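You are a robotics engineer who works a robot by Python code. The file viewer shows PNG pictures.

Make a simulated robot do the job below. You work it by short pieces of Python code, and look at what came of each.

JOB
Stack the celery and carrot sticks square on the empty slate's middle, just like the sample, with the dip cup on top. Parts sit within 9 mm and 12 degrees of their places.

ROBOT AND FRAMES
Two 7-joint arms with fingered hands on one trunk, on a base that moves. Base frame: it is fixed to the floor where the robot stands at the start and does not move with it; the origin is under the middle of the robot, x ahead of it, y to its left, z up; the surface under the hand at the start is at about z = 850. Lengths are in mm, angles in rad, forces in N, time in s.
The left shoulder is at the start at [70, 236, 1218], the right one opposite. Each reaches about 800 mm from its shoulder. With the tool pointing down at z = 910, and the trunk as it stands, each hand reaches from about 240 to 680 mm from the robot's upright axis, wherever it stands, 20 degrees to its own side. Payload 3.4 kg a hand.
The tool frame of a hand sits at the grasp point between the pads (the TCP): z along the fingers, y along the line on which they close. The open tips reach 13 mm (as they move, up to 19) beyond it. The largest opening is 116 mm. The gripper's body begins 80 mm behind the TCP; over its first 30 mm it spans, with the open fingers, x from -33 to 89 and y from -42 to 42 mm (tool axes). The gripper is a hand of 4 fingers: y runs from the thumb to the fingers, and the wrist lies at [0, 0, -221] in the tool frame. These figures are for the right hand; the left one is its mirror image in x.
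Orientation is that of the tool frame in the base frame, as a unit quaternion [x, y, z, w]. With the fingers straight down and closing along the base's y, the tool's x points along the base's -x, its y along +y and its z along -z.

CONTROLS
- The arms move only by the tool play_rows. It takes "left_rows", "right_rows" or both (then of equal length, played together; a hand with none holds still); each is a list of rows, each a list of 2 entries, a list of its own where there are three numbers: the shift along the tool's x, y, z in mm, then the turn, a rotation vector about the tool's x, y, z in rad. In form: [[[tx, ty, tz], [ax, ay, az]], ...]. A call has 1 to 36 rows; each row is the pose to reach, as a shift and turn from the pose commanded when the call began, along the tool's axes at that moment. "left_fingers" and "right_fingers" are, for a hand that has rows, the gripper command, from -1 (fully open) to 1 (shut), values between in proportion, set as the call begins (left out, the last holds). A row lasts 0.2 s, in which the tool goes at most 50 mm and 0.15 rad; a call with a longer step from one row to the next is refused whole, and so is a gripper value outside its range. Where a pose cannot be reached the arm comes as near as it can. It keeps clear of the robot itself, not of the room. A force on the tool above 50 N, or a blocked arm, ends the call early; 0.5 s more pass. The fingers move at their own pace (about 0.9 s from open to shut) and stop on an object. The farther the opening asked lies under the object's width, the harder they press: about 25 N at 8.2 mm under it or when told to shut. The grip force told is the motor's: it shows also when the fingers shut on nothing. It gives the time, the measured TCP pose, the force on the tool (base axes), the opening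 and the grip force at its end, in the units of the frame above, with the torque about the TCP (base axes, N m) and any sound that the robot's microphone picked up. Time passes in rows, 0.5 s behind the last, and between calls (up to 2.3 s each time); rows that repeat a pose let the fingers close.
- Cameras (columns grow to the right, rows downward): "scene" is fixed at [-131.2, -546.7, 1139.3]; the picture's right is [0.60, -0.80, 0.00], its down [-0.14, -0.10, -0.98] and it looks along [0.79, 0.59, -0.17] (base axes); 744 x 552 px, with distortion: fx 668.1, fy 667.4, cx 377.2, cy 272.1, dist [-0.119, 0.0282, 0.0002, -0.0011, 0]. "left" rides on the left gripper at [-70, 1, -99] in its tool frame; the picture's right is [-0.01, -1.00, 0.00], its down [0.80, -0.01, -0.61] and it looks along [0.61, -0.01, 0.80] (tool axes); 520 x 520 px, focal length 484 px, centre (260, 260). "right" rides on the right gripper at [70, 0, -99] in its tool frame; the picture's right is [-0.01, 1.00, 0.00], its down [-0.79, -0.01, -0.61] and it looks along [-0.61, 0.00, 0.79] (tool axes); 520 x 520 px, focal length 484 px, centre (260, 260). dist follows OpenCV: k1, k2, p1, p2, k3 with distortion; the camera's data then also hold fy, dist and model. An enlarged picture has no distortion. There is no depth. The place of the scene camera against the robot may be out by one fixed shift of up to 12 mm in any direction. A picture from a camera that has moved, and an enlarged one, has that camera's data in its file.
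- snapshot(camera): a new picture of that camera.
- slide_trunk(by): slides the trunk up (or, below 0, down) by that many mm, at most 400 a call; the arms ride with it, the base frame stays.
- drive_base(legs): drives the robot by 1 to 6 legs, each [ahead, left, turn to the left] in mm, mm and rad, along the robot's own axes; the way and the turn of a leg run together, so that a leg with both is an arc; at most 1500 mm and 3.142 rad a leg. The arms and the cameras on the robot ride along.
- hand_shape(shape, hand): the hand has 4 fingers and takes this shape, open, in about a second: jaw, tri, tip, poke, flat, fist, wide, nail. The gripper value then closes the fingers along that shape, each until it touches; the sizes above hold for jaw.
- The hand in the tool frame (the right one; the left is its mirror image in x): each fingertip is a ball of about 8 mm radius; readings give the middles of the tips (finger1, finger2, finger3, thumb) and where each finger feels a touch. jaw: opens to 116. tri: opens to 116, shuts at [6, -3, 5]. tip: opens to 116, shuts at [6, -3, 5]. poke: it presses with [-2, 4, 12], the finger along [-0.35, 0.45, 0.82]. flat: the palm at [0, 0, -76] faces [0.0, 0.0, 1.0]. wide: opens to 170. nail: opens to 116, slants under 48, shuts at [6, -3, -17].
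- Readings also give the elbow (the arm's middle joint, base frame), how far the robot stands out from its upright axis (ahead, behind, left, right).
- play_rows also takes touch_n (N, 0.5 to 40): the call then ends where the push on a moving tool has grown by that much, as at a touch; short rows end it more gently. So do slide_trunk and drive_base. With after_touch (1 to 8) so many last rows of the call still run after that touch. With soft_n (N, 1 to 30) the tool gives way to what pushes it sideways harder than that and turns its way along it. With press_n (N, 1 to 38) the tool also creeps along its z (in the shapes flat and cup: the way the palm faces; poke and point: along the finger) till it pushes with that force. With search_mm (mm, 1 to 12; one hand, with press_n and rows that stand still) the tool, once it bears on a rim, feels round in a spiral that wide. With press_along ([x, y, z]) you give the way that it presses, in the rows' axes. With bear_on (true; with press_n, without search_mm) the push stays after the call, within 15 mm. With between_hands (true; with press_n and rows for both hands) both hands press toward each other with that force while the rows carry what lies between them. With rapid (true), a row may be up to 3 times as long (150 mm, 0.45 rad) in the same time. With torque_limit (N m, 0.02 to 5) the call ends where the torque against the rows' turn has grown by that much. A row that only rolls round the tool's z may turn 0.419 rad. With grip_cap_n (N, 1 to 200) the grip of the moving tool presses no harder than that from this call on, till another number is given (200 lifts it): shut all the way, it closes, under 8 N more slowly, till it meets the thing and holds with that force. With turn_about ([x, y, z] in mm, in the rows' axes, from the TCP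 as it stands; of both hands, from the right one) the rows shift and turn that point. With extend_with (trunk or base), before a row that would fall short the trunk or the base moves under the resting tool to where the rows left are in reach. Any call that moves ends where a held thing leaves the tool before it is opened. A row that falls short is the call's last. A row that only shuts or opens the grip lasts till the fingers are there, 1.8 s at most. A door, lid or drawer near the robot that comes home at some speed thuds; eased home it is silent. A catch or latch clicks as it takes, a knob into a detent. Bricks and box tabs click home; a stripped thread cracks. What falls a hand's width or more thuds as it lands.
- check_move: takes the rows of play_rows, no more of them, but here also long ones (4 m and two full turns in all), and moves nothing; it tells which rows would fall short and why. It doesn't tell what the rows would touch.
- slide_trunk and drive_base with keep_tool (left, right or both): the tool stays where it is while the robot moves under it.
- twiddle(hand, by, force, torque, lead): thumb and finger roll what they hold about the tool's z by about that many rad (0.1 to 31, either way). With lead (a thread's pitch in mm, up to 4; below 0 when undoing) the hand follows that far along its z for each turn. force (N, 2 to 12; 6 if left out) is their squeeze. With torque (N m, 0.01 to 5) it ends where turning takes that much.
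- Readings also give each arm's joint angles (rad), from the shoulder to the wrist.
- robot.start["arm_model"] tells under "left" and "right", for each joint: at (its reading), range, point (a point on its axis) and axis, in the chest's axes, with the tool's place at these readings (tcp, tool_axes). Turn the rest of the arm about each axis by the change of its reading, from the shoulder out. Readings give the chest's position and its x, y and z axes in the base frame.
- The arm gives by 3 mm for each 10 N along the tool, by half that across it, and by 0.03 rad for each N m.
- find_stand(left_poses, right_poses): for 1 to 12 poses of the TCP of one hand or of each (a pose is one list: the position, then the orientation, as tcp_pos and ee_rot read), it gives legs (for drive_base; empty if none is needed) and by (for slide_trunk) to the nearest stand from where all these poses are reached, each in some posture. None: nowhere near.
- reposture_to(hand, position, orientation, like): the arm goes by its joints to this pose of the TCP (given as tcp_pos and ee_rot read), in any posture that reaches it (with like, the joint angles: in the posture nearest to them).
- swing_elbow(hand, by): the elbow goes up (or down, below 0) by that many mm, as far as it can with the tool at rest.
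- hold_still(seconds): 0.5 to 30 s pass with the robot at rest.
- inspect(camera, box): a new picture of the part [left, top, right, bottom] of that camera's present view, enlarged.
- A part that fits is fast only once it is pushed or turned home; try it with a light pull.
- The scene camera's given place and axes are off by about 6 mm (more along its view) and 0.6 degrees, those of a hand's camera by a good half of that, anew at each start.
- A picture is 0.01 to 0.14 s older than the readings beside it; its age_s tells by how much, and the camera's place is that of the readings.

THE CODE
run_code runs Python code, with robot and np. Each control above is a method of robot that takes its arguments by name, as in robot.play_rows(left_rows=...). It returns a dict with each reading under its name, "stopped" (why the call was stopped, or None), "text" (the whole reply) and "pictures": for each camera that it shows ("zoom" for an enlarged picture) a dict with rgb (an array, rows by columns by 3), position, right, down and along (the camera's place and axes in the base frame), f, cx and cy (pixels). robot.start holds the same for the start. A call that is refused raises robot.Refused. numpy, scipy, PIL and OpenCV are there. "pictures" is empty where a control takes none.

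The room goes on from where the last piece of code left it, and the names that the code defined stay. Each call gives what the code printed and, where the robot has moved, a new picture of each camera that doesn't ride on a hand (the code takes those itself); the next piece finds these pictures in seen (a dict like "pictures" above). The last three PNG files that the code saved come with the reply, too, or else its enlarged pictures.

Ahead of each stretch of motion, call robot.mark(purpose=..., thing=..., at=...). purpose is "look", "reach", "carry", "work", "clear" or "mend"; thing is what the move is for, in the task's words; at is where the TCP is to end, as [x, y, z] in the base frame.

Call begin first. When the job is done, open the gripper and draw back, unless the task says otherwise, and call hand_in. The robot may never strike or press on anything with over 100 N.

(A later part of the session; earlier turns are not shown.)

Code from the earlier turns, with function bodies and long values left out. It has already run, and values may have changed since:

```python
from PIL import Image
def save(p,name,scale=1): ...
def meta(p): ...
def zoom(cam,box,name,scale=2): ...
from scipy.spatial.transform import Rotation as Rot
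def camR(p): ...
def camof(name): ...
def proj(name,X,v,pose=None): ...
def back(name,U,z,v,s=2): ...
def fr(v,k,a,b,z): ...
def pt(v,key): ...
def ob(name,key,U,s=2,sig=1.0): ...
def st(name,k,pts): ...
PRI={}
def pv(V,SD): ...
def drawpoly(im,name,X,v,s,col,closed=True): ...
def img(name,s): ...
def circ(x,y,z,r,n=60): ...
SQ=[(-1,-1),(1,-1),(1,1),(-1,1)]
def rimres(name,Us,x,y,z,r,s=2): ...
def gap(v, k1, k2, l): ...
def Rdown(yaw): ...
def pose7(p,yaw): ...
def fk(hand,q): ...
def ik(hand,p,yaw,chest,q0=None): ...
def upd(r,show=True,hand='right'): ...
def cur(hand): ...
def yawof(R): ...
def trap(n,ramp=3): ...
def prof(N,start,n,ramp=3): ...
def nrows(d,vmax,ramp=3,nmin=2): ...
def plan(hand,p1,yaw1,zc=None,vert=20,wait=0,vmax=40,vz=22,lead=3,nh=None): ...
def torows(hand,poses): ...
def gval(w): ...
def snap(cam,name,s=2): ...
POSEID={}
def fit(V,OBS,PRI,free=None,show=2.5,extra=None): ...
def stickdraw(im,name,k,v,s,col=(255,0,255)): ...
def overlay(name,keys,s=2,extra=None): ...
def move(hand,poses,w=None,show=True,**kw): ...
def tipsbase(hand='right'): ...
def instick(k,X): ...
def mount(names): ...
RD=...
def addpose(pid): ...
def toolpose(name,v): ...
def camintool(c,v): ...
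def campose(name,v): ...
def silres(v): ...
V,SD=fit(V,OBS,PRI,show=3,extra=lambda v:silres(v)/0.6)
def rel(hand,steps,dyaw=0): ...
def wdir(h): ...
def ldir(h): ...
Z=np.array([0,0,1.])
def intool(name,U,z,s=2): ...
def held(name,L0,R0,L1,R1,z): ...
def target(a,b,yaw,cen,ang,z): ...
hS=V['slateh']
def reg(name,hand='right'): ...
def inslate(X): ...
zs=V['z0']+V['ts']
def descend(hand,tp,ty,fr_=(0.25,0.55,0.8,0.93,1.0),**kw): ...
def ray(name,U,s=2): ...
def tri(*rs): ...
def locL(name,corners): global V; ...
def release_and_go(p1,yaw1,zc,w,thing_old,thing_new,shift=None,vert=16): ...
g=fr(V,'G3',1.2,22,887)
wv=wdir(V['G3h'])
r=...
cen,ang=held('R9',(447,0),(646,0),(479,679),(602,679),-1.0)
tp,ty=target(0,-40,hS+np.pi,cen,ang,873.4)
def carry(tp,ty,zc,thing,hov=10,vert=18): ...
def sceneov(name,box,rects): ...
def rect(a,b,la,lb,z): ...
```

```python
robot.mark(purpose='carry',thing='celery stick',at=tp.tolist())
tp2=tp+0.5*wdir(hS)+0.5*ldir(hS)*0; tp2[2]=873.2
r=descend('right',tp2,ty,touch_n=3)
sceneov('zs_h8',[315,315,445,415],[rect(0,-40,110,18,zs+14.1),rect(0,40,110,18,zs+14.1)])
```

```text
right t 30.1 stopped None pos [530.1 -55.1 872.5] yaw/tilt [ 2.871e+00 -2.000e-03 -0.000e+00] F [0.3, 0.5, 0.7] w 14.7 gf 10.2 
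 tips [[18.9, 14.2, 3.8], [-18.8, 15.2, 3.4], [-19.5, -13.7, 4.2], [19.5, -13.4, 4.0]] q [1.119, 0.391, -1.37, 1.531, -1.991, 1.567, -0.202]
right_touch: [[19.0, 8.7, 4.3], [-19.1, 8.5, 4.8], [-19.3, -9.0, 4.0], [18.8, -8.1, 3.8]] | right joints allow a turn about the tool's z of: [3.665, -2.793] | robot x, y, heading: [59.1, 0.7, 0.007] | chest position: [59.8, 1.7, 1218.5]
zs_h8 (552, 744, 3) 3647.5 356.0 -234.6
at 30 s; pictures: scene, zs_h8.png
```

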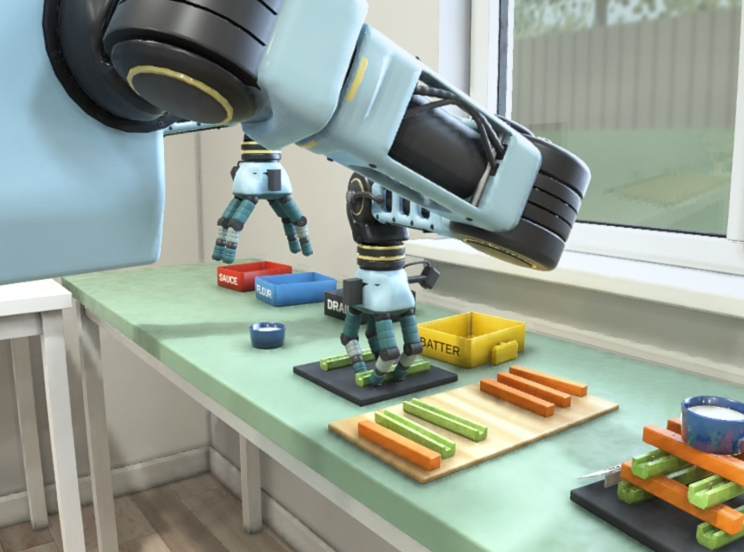

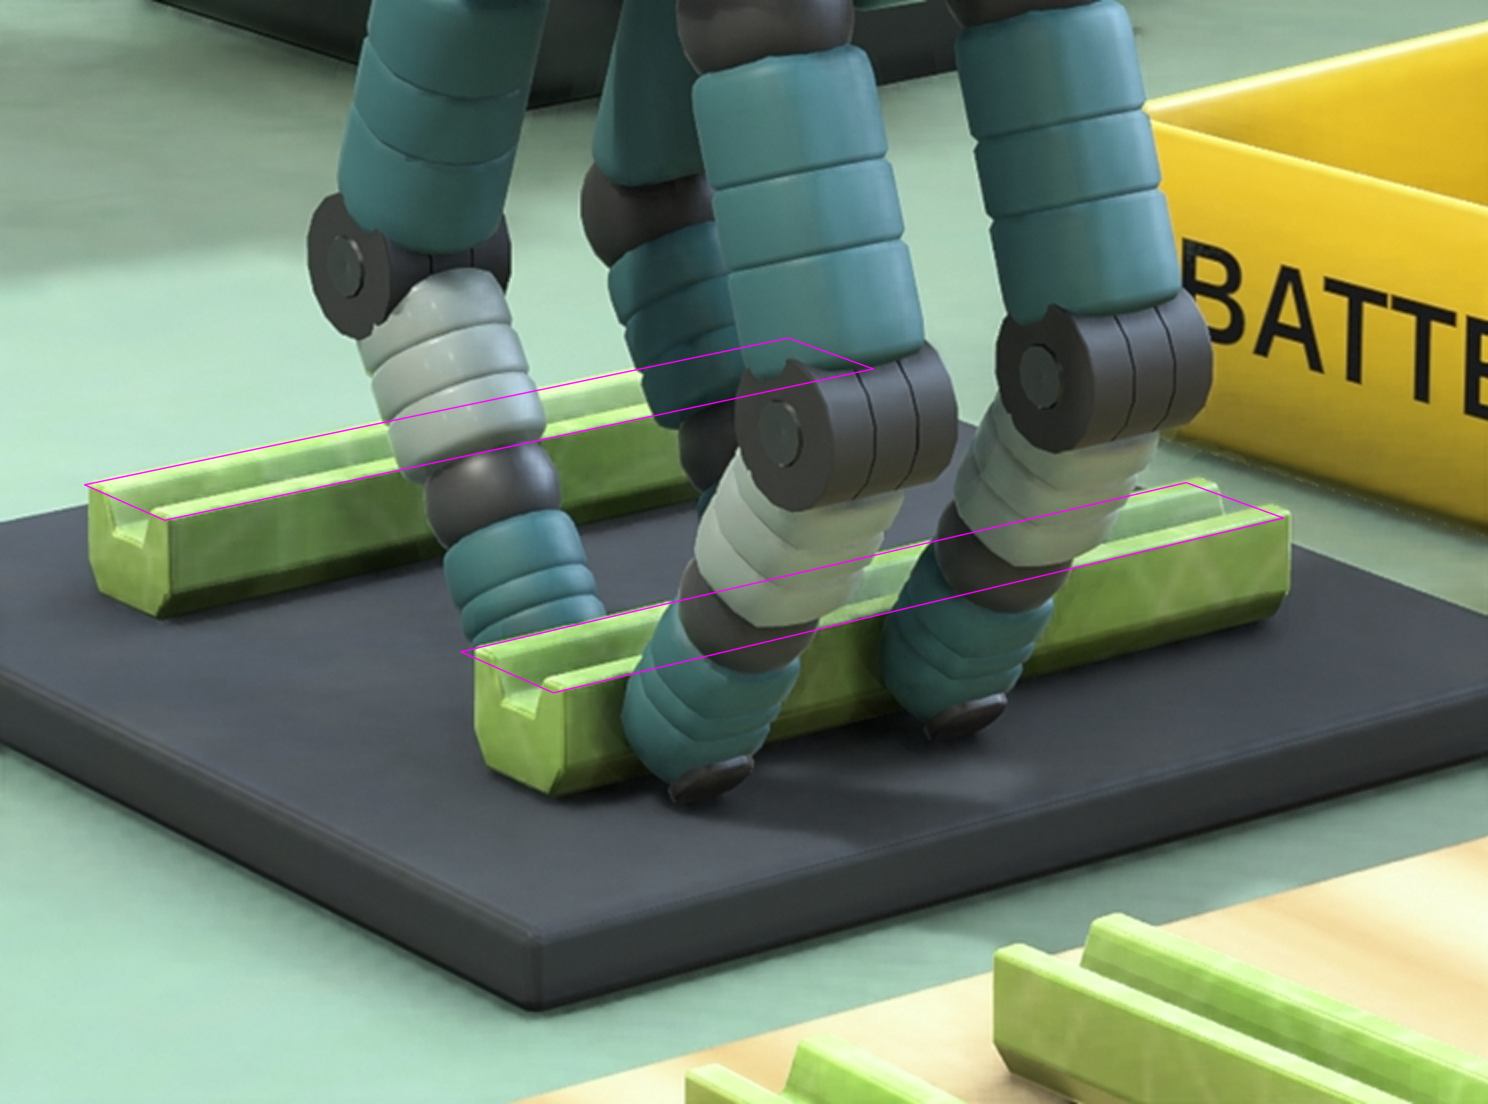

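```python
g=fr(V,'C2',-0.5,0,887)
release_and_go(g,V['C2h']+np.pi/2,905,26,'placed celery stick','carrot stick')
snap('right','R11'); reg('R11'); overlay('R11',['C2','C3','C4']); print(instick('C2',tipsbase()))
zoom('left',[200,270,460,440],'L11'); reg('L11','left')
```

```text
right t 34.8 stopped None pos [ 572.  -221.5  889.3] yaw/tilt [1.243 0.003 0.   ] F [0.0, 0.4, -0.5] w 26.7 gf 0.1 
 tips [[18.9, 21.4, 4.9], [-18.8, 20.6, 3.8], [-18.9, -21.0, 4.6], [18.3, -21.4, 3.9]] q [1.016, 0.728, -1.124, 1.527, -1.977, 1.606, 1.028]
right joints allow a turn about the tool's z of: [2.269, -4.014] | robot x, y, heading: [59.1, 0.7, 0.007] | chest position: [59.5, -0.2, 1218.6]
[[-22.6 -17.4 884.5]
 [-21.8  20.3 885.5]
 [ 19.8  20.5 884.6]
 [ 20.2 -16.7 885.3]]
L11 (520, 520, 3) 968.2 120.0 70.0
at 35 s; pictures: scene, R11.png, L11.png
```

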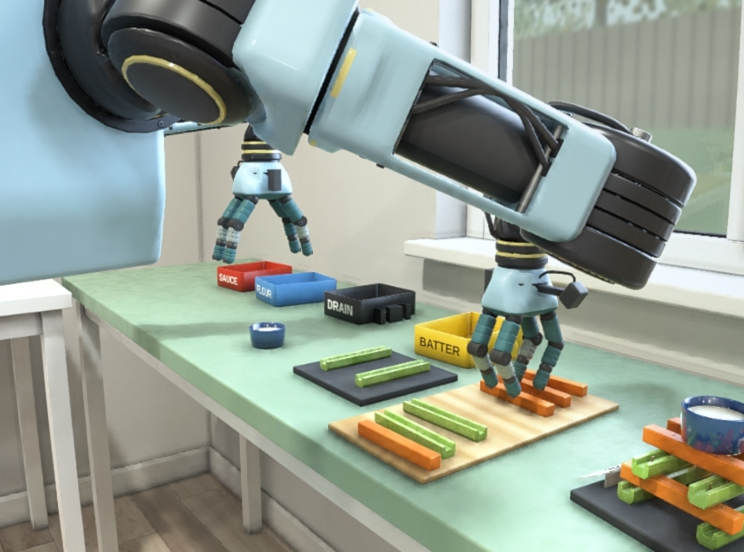

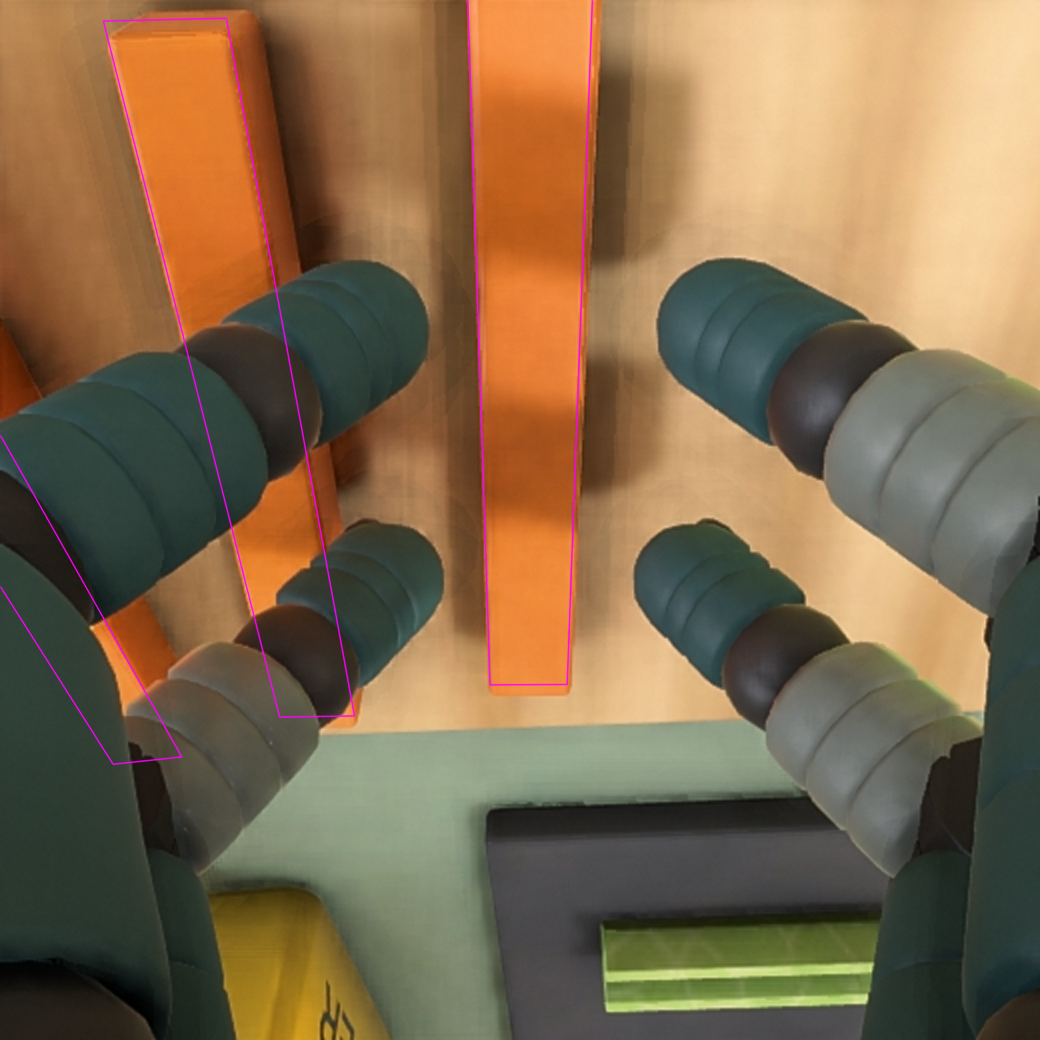

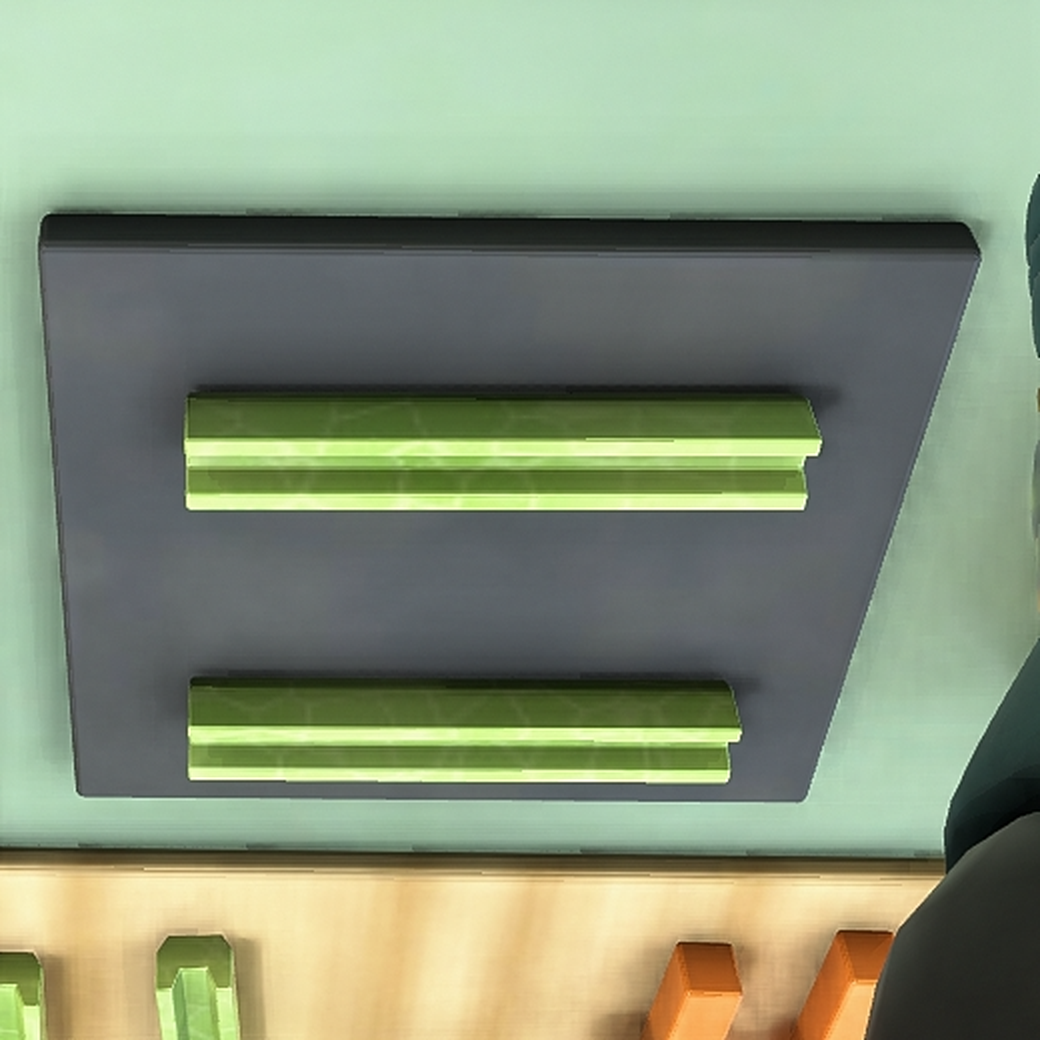

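```python
def locR(name,pts):
    global V
    pid=POSEID[name]; addpose(pid)
    for i in range(3): PRI[pid+'t%d'%i]=(0,1.2)
    obs=[(name,k,np.array(U)/2,1.0) for k,U in pts.items()]
    V,_=fit(V,obs,PRI,free=[pid+t+str(i) for t in 'tr' for i in range(3)])
    t,R=toolpose(name,V); print('tool',t.round(1),'reading',RD[pid],'yaw',round(yawof(Rot.from_matrix(R)),3)); return t,yawof(Rot.from_matrix(R))
t,y=locR('R11',{('C2',1,1,1):(491,694),('C2',-1,1,1):(570,694),('C3',1,-1,1):(111,37),('C3',-1,-1,1):(233,32),('C3',-1,1,1):(355,726),('slate',1,-1,1):(485,838),('slate',1,-1,0):(487,810)})
print(instick('C2',t))
def pick(k,t,y,wo,lo,w,thing,z=872.8):
    d=fr(V,k,wo,lo,z)-t; print('step',d.round(1))
    robot.mark(purpose='reach',thing=thing,at=fr(V,k,wo,lo,z).tolist())
    r=move('right',rel('right',[np.r_[d[:2]*a,d[2]*f] for a,f in[(0.6,0.15),(1,0.45),(1,0.75),(1,0.92),(1,1)]],dyaw=V[k+'h']+np.pi/2-y),w=w,touch_n=6)
    if r['stopped'] is None: r=move('right',rel('right',[[0,0,0]]),w=0,grip_cap_n=10)
    return r
assert np.linalg.norm(t-RD['pR11'])<4
r=pick('C2',t,y,-0.4,0,20,'carrot stick')
snap('right','R12'); reg('R12'); overlay('R12',['C2','C3'])
```

```text
rms 0.8384817811137404
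tool [ 572.  -223.   888.6] reading [ 572.  -221.5  889.3] yaw 1.245
[[-7.000e-01  1.000e-01  8.886e+02]]
step [  0.3  -0.2 -15.8]
right t 36.2 stopped None pos [ 571.8 -222.9  873. ] yaw/tilt [1.243 0.003 0.   ] F [-0.4, -0.3, -0.2] w 18.9 gf 0.1 
 tips [[18.8, 17.6, 4.6], [-19.0, 17.8, 4.4], [-18.5, -16.3, 4.6], [19.3, -17.4, 4.9]] q [0.997, 0.716, -1.136, 1.503, -1.993, 1.574, 1.019]
right joints allow a turn about the tool's z of: [2.443, -4.014] | robot x, y, heading: [59.1, 0.7, 0.007] | chest position: [59.6, -0.2, 1218.6]
right t 37.3 stopped None pos [ 571.9 -223.1  872.8] yaw/tilt [1.243 0.003 0.   ] F [0.2, -0.1, -0.3] w 8.7 gf 9.9 
 tips [[18.7, 12.9, 4.9], [-19.0, 12.6, 4.3], [-18.4, -12.2, 3.9], [18.4, -10.4, 4.3]] q [0.997, 0.717, -1.136, 1.503, -1.993, 1.574, 1.019]
left_mean force: [0.16, 0.16, 0.12] | right_mean force: [0.12, 0.04, 0.28] | right_touch: [[19.2, 7.6, 5.1], [-19.3, 7.2, 3.8], [-19.1, -5.0, 4.5], [19.1, -6.8, 4.5]] | right joints allow a turn about the tool's z of: [2.443, -4.014] | robot x, y, heading: [59.1, 0.7, 0.007] | chest position: [59.6, -0.3, 1218.6]
at 37 s; pictures: scene, R12.png
```

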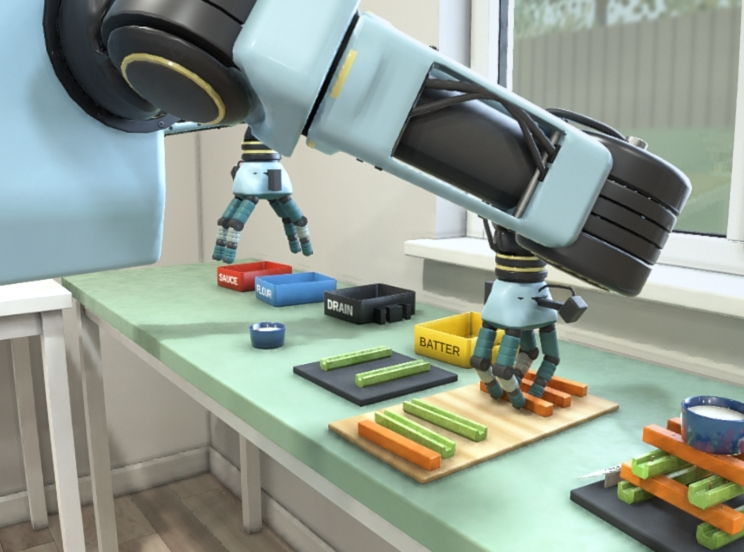

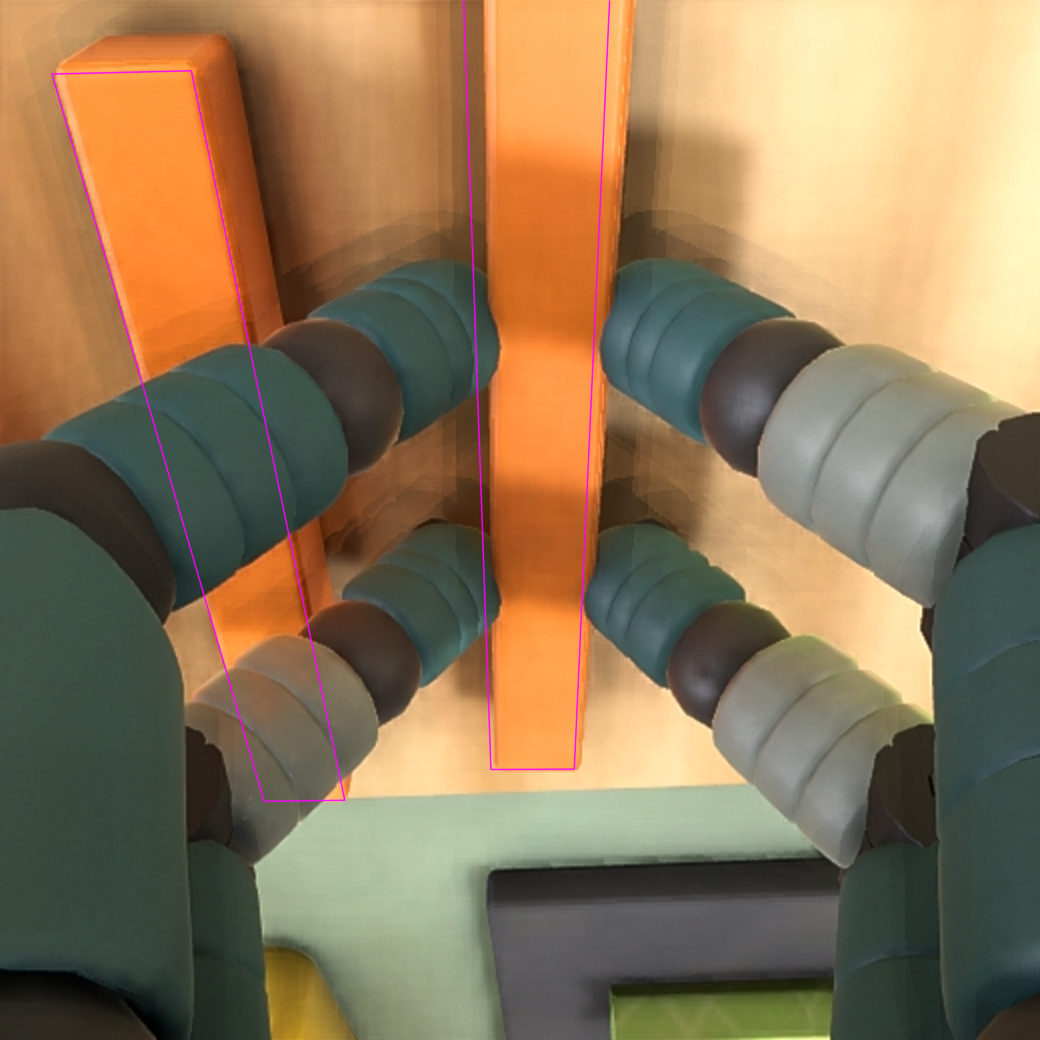

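```python
cen,ang=held('R12',(484,0),(635,0),(494,769),(581,769),0.8)
ZL=[zs,zs+14.1,zs+28.1,zs+42.2,zs+56.2]
tp,ty=target(40,0,hS+np.pi/2,cen,ang,ZL[2]+0.8); print(tp,ty)
carry(tp,ty,914,'carrot stick')
snap('right','R13'); reg('R13')
sceneov('zs_h9',[315,310,445,410],[rect(40,0,14,110,cur('right')[0][2]-0.8)])
zoom('left',[200,270,460,440],'L13'); reg('L13','left')
def leftov(name,rects,corners=None):
    locL(name,corners or {(-1,1):(39,248),(1,1):(982,256),(1,-1):(805,803),(-1,-1):(77,797)})
    im=img(name,2)
    for X in rects: drawpoly(im,name,X,V,2,(255,0,255))
    drawpoly(im,name,[pt(V,('slate',a,b,1)) for a,b in SQ],V,2,(255,0,0))
    Image.fromarray(im).save(name+'.png')
leftov('L13',[rect(40,0,14,110,cur('right')[0][2]-0.8),rect(0,40,110,18,ZL[1]),rect(0,-40,110,18,ZL[1])])
```

```text
widths 13.5 13.6 centre [0.2 0.6 0.8] ang 0.014
[601.71087053 -31.55066904 889.19685353] 1.3159158131400066
right t 39.8 stopped None pos [602.4 -30.9 898.9] yaw/tilt [ 1.313  0.    -0.003] F [-0.5, -0.1, 0.7] w 8.7 gf 10.3 
 tips [[18.7, 12.9, 4.9], [-19.0, 12.6, 4.3], [-18.4, -12.2, 3.9], [18.4, -10.4, 4.3]] q [1.175, 0.134, -1.232, 1.08, -2.053, 1.618, 1.124]
right_touch: [[18.6, 8.5, 4.4], [-19.1, 6.2, 3.3], [-18.9, -6.0, 4.1], [19.0, -6.0, 3.7]] | right joints allow a turn about the tool's z of: [2.094, -4.189] | robot x, y, heading: [59.1, 0.7, 0.007] | chest position: [59.7, -0.1, 1218.5]
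zs_h9 (552, 744, 3) 3650.7 356.2 -207.7
L13 (520, 520, 3) 968.2 120.0 70.0
rms 0.3986692499811742
at 40 s; pictures: scene, R13.png, zs_h9.png, L13.png
```

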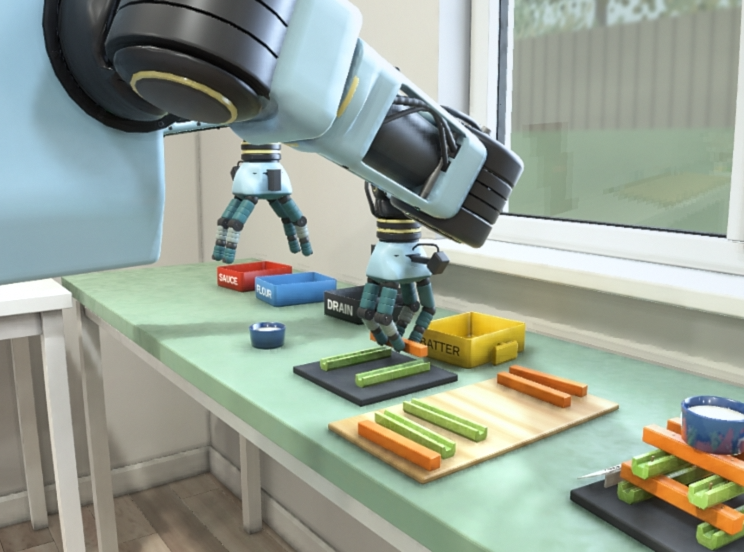

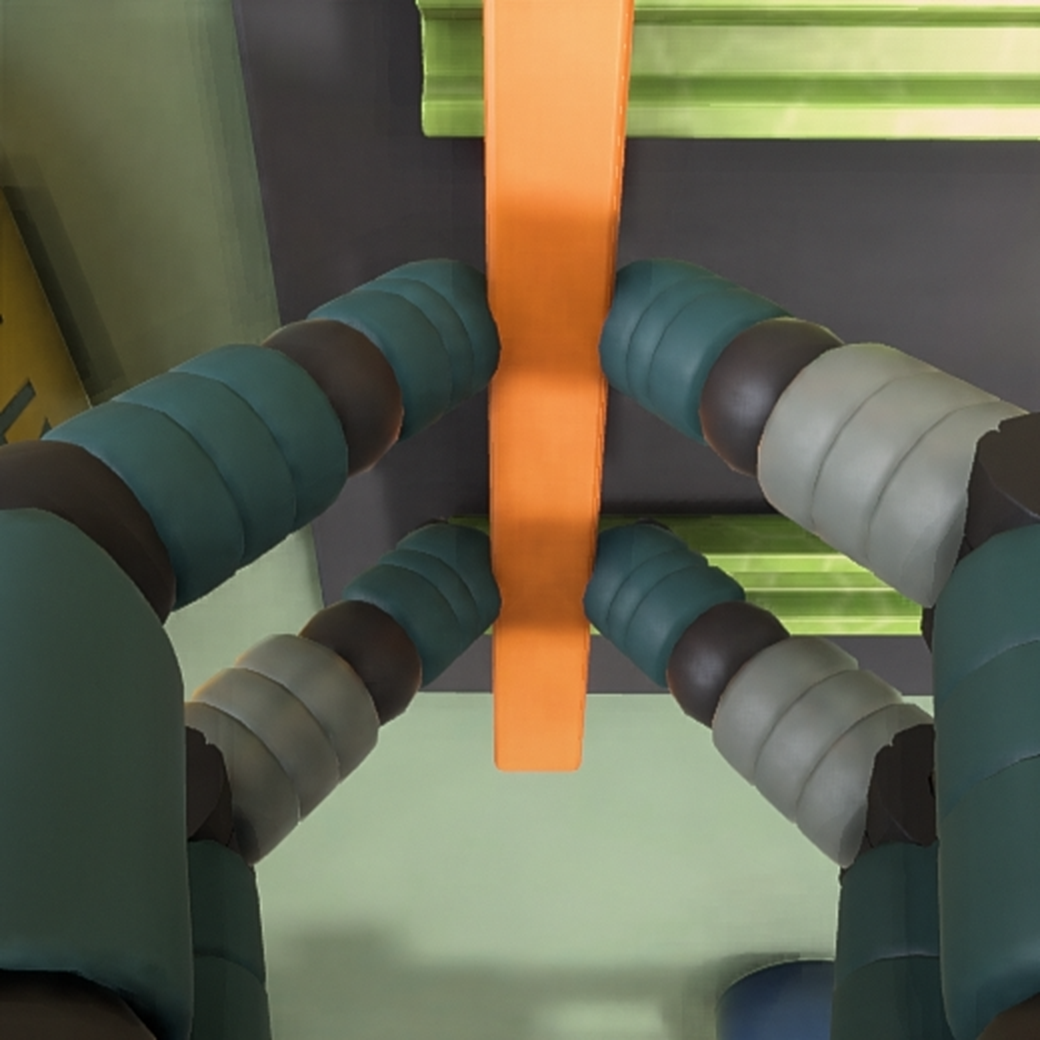

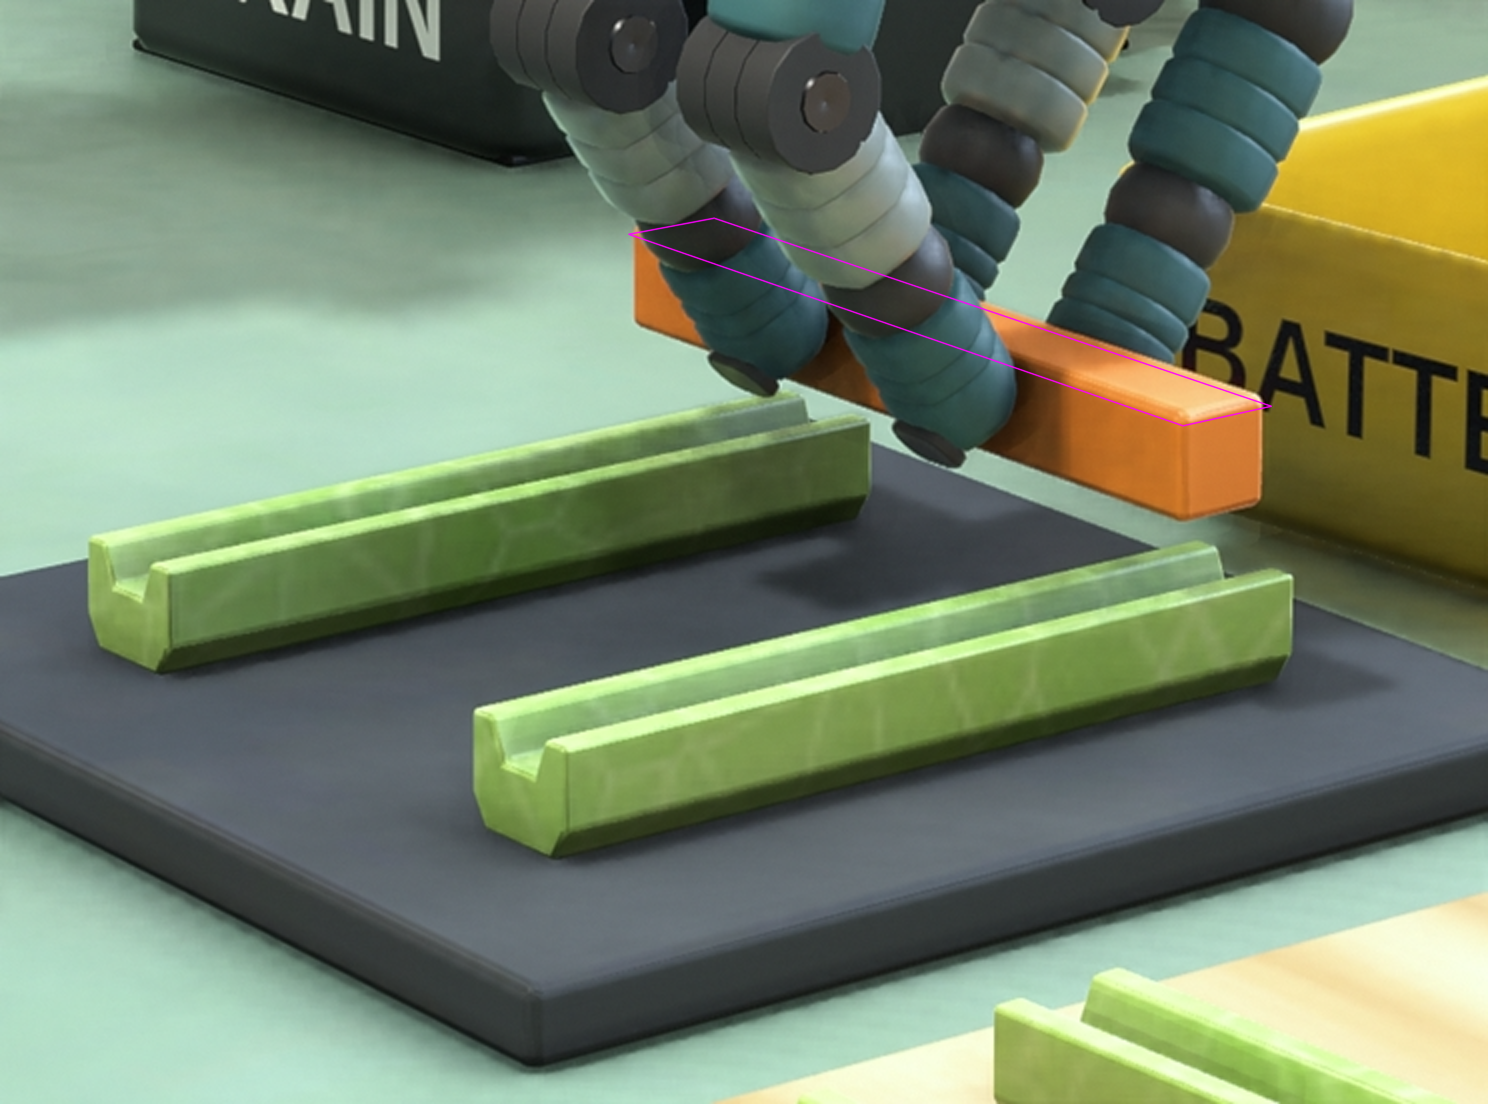

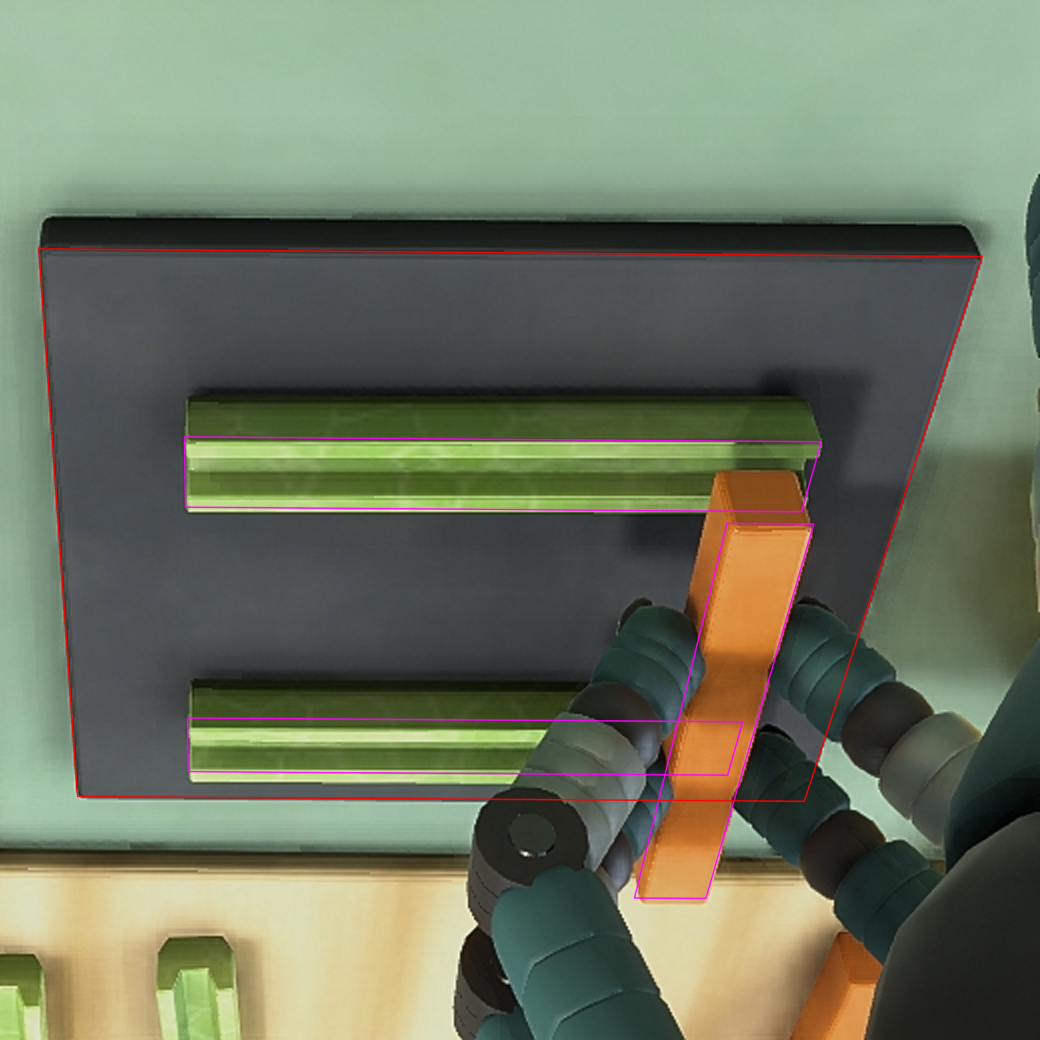

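```python
def setdown(dz,da=0,db=0,dyaw=0,thing=''):
    d=da*wdir(hS)+db*ldir(hS)
    robot.mark(purpose='carry',thing=thing,at=(cur('right')[0]+d-dz*Z).tolist())
    return move('right',rel('right',[d*a-Z*dz*f for a,f in[(0.5,0.25),(1,0.55),(1,0.8),(1,0.93),(1,1)]],dyaw=dyaw),touch_n=3)
r=setdown(10.6,thing='carrot stick')
sceneov('zs_h10',[315,310,445,410],[rect(40,0,14,110,ZL[2])])
```

```text
right t 41.2 stopped None pos [603.2 -31.2 889. ] yaw/tilt [ 1.313  0.    -0.003] F [0.3, -0.6, 1.2] w 8.7 gf 10.0 
 tips [[18.7, 12.9, 4.9], [-19.0, 12.6, 4.3], [-18.4, -12.2, 3.9], [18.4, -10.4, 4.3]] q [1.164, 0.126, -1.241, 1.051, -2.059, 1.592, 1.11]
right_touch: [[18.6, 7.1, 4.5], [-19.8, 6.8, 3.8], [-18.4, -6.1, 4.0], [18.8, -6.4, 4.4]] | right joints allow a turn about the tool's z of: [2.094, -4.014] | robot x, y, heading: [59.1, 0.7, 0.007] | chest position: [59.7, 0.1, 1218.6]
zs_h10 (552, 744, 3) 3650.7 356.2 -207.7
at 41 s; pictures: scene, zs_h10.png
```

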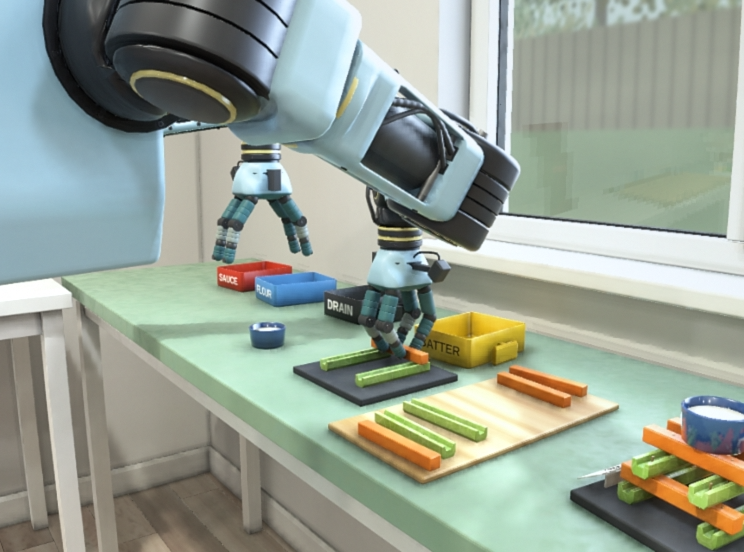

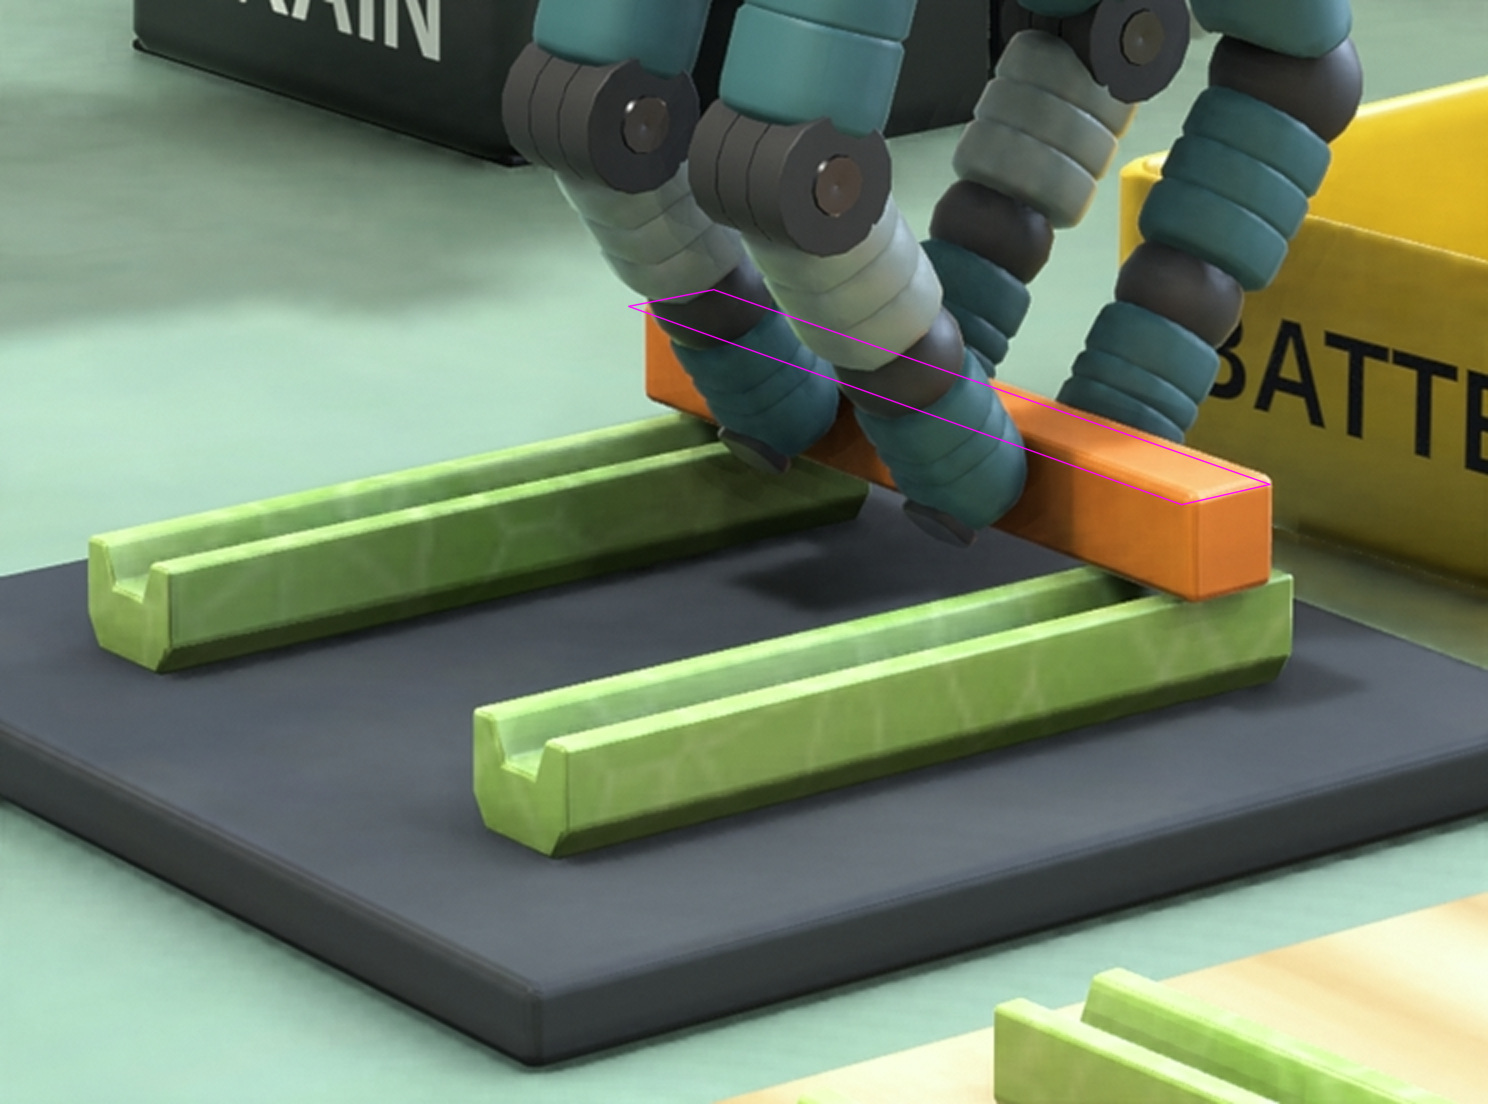

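```python
g=fr(V,'C3',-0.4,0,887)
release_and_go(g,V['C3h']+np.pi/2,918,20.5,'placed carrot stick','next carrot stick',vert=18)
snap('right','R14'); reg('R14'); overlay('R14',['C3','C4']); print(instick('C3',tipsbase()))
```

```text
right t 44.7 stopped None pos [ 610.  -228.4  887.4] yaw/tilt [ 1.261  0.    -0.   ] F [-0.1, -0.1, -0.4] w 20.1 gf 0.1 
 tips [[18.8, 17.7, 4.8], [-19.7, 18.4, 5.0], [-19.3, -18.0, 5.5], [19.4, -17.5, 5.6]] q [1.068, 0.621, -1.122, 1.299, -1.995, 1.585, 0.892]
right joints allow a turn about the tool's z of: [2.443, -3.84] | robot x, y, heading: [59.1, 0.7, 0.007] | chest position: [59.5, -0.2, 1220.9]
[[-18.3 -19.3 882.6]
 [-19.2  19.2 882.4]
 [ 17.3  19.  881.9]
 [ 16.9 -19.7 881.8]]
at 45 s; pictures: scene, R14.png
```

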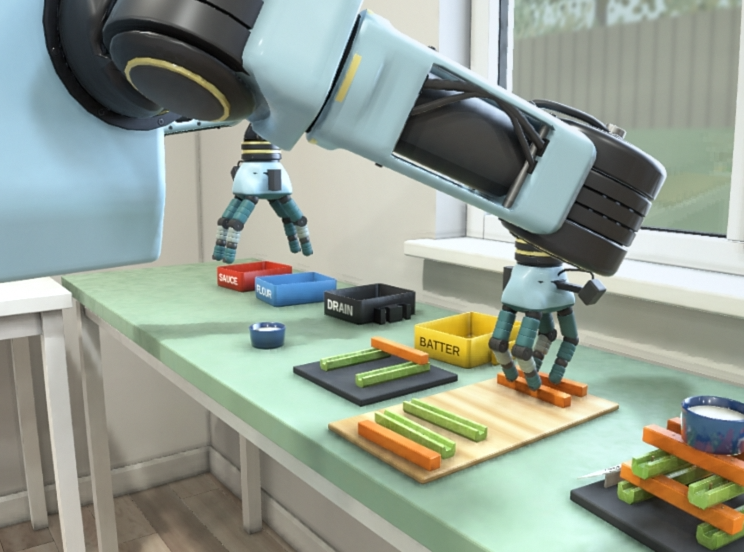

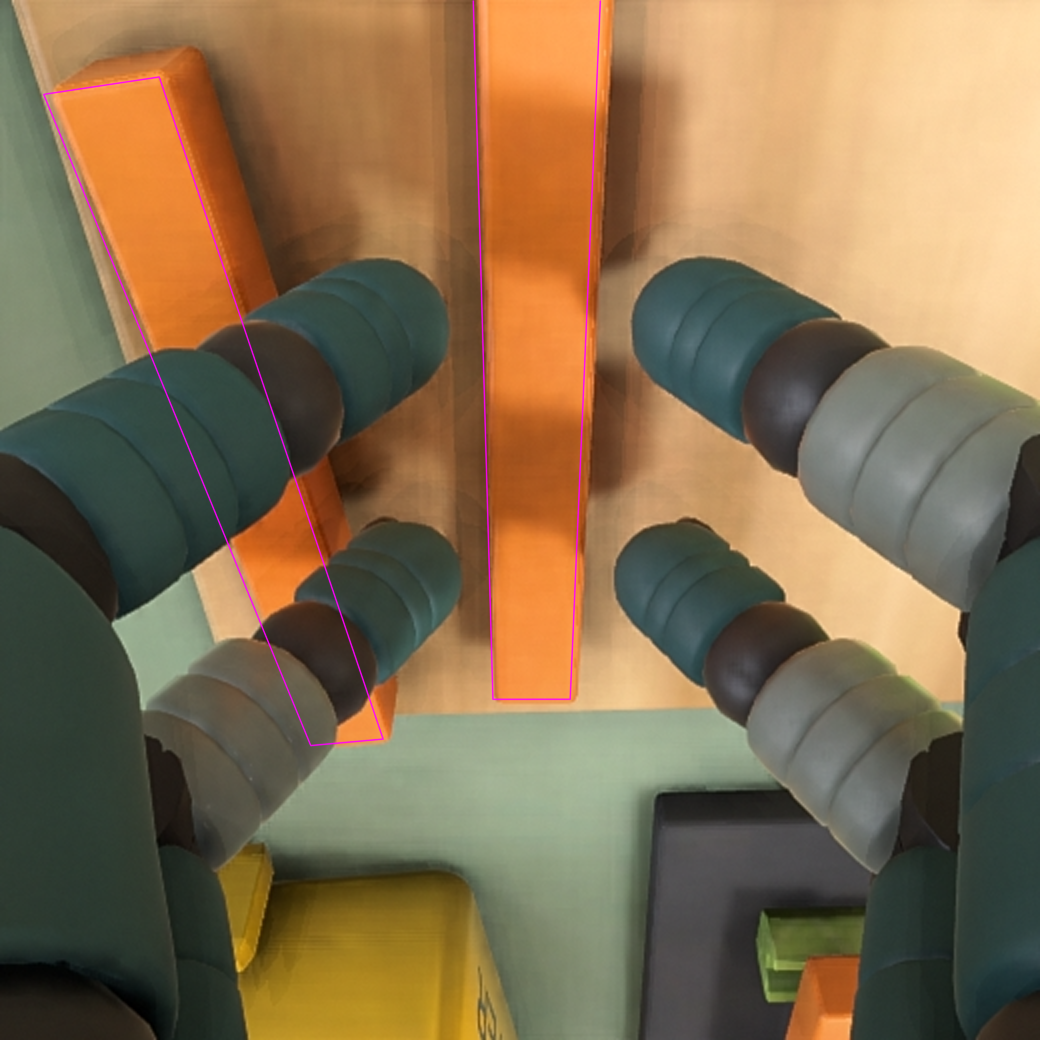

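```python
t,y=locR('R14',{('C3',1,1,1):(495,701),('C3',-1,1,1):(574,701),('C4',1,-1,1):(52,95),('C4',-1,-1,1):(166,77),('C4',-1,1,1):(387,741),('slate',1,-1,0):(656,792)})
r=pick('C3',t,y,-0.5,0,None,'carrot stick')
snap('right','R15'); reg('R15'); overlay('R15',['C3','C4'])
```

```text
rms 0.4370681113899969
tool [ 610.7 -228.7  887.2] reading [ 610.  -228.4  887.4] yaw 1.263
step [ -0.4   0.6 -14.4]
right t 46.0 stopped None pos [ 609.8 -227.1  872.4] yaw/tilt [1.254e+00 1.000e-03 2.000e-03] F [0.2, 0.2, 1.3] w 20.1 gf 0.1 
 tips [[18.8, 17.7, 4.8], [-19.7, 18.4, 5.0], [-19.3, -18.0, 5.5], [19.4, -17.5, 5.6]] q [1.049, 0.611, -1.133, 1.278, -2.007, 1.555, 0.894]
right_touch: [[18.8, 19.3, 14.7], -, [-17.9, -19.8, 14.2], -] | right joints allow a turn about the tool's z of: [2.443, -3.84] | robot x, y, heading: [59.1, 0.7, 0.007] | chest position: [59.6, 0.0, 1220.9]
right t 46.9 stopped None pos [ 609.6 -226.8  872.6] yaw/tilt [1.253e+00 1.000e-03 2.000e-03] F [-1.2, 0.1, 3.4] w 8.6 gf 10.2 
 tips [[19.0, 13.0, 4.2], [-19.5, 13.2, 5.1], [-18.8, -12.3, 5.5], [19.3, -13.5, 5.0]] q [1.049, 0.609, -1.133, 1.274, -2.007, 1.555, 0.894]
left_mean force: [-0.06, -0.26, -0.2] | right_mean force: [-0.12, -0.03, 3.69] | right_touch: [[19.5, 9.4, 7.1], [-18.2, 7.9, 7.1], [-19.0, -8.4, 6.9], [18.9, -6.8, 5.5]] | right joints allow a turn about the tool's z of: [2.443, -3.84] | robot x, y, heading: [59.0, 0.7, 0.007] | chest position: [59.3, 0.6, 1219.3]
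at 47 s; pictures: scene, R15.png
```

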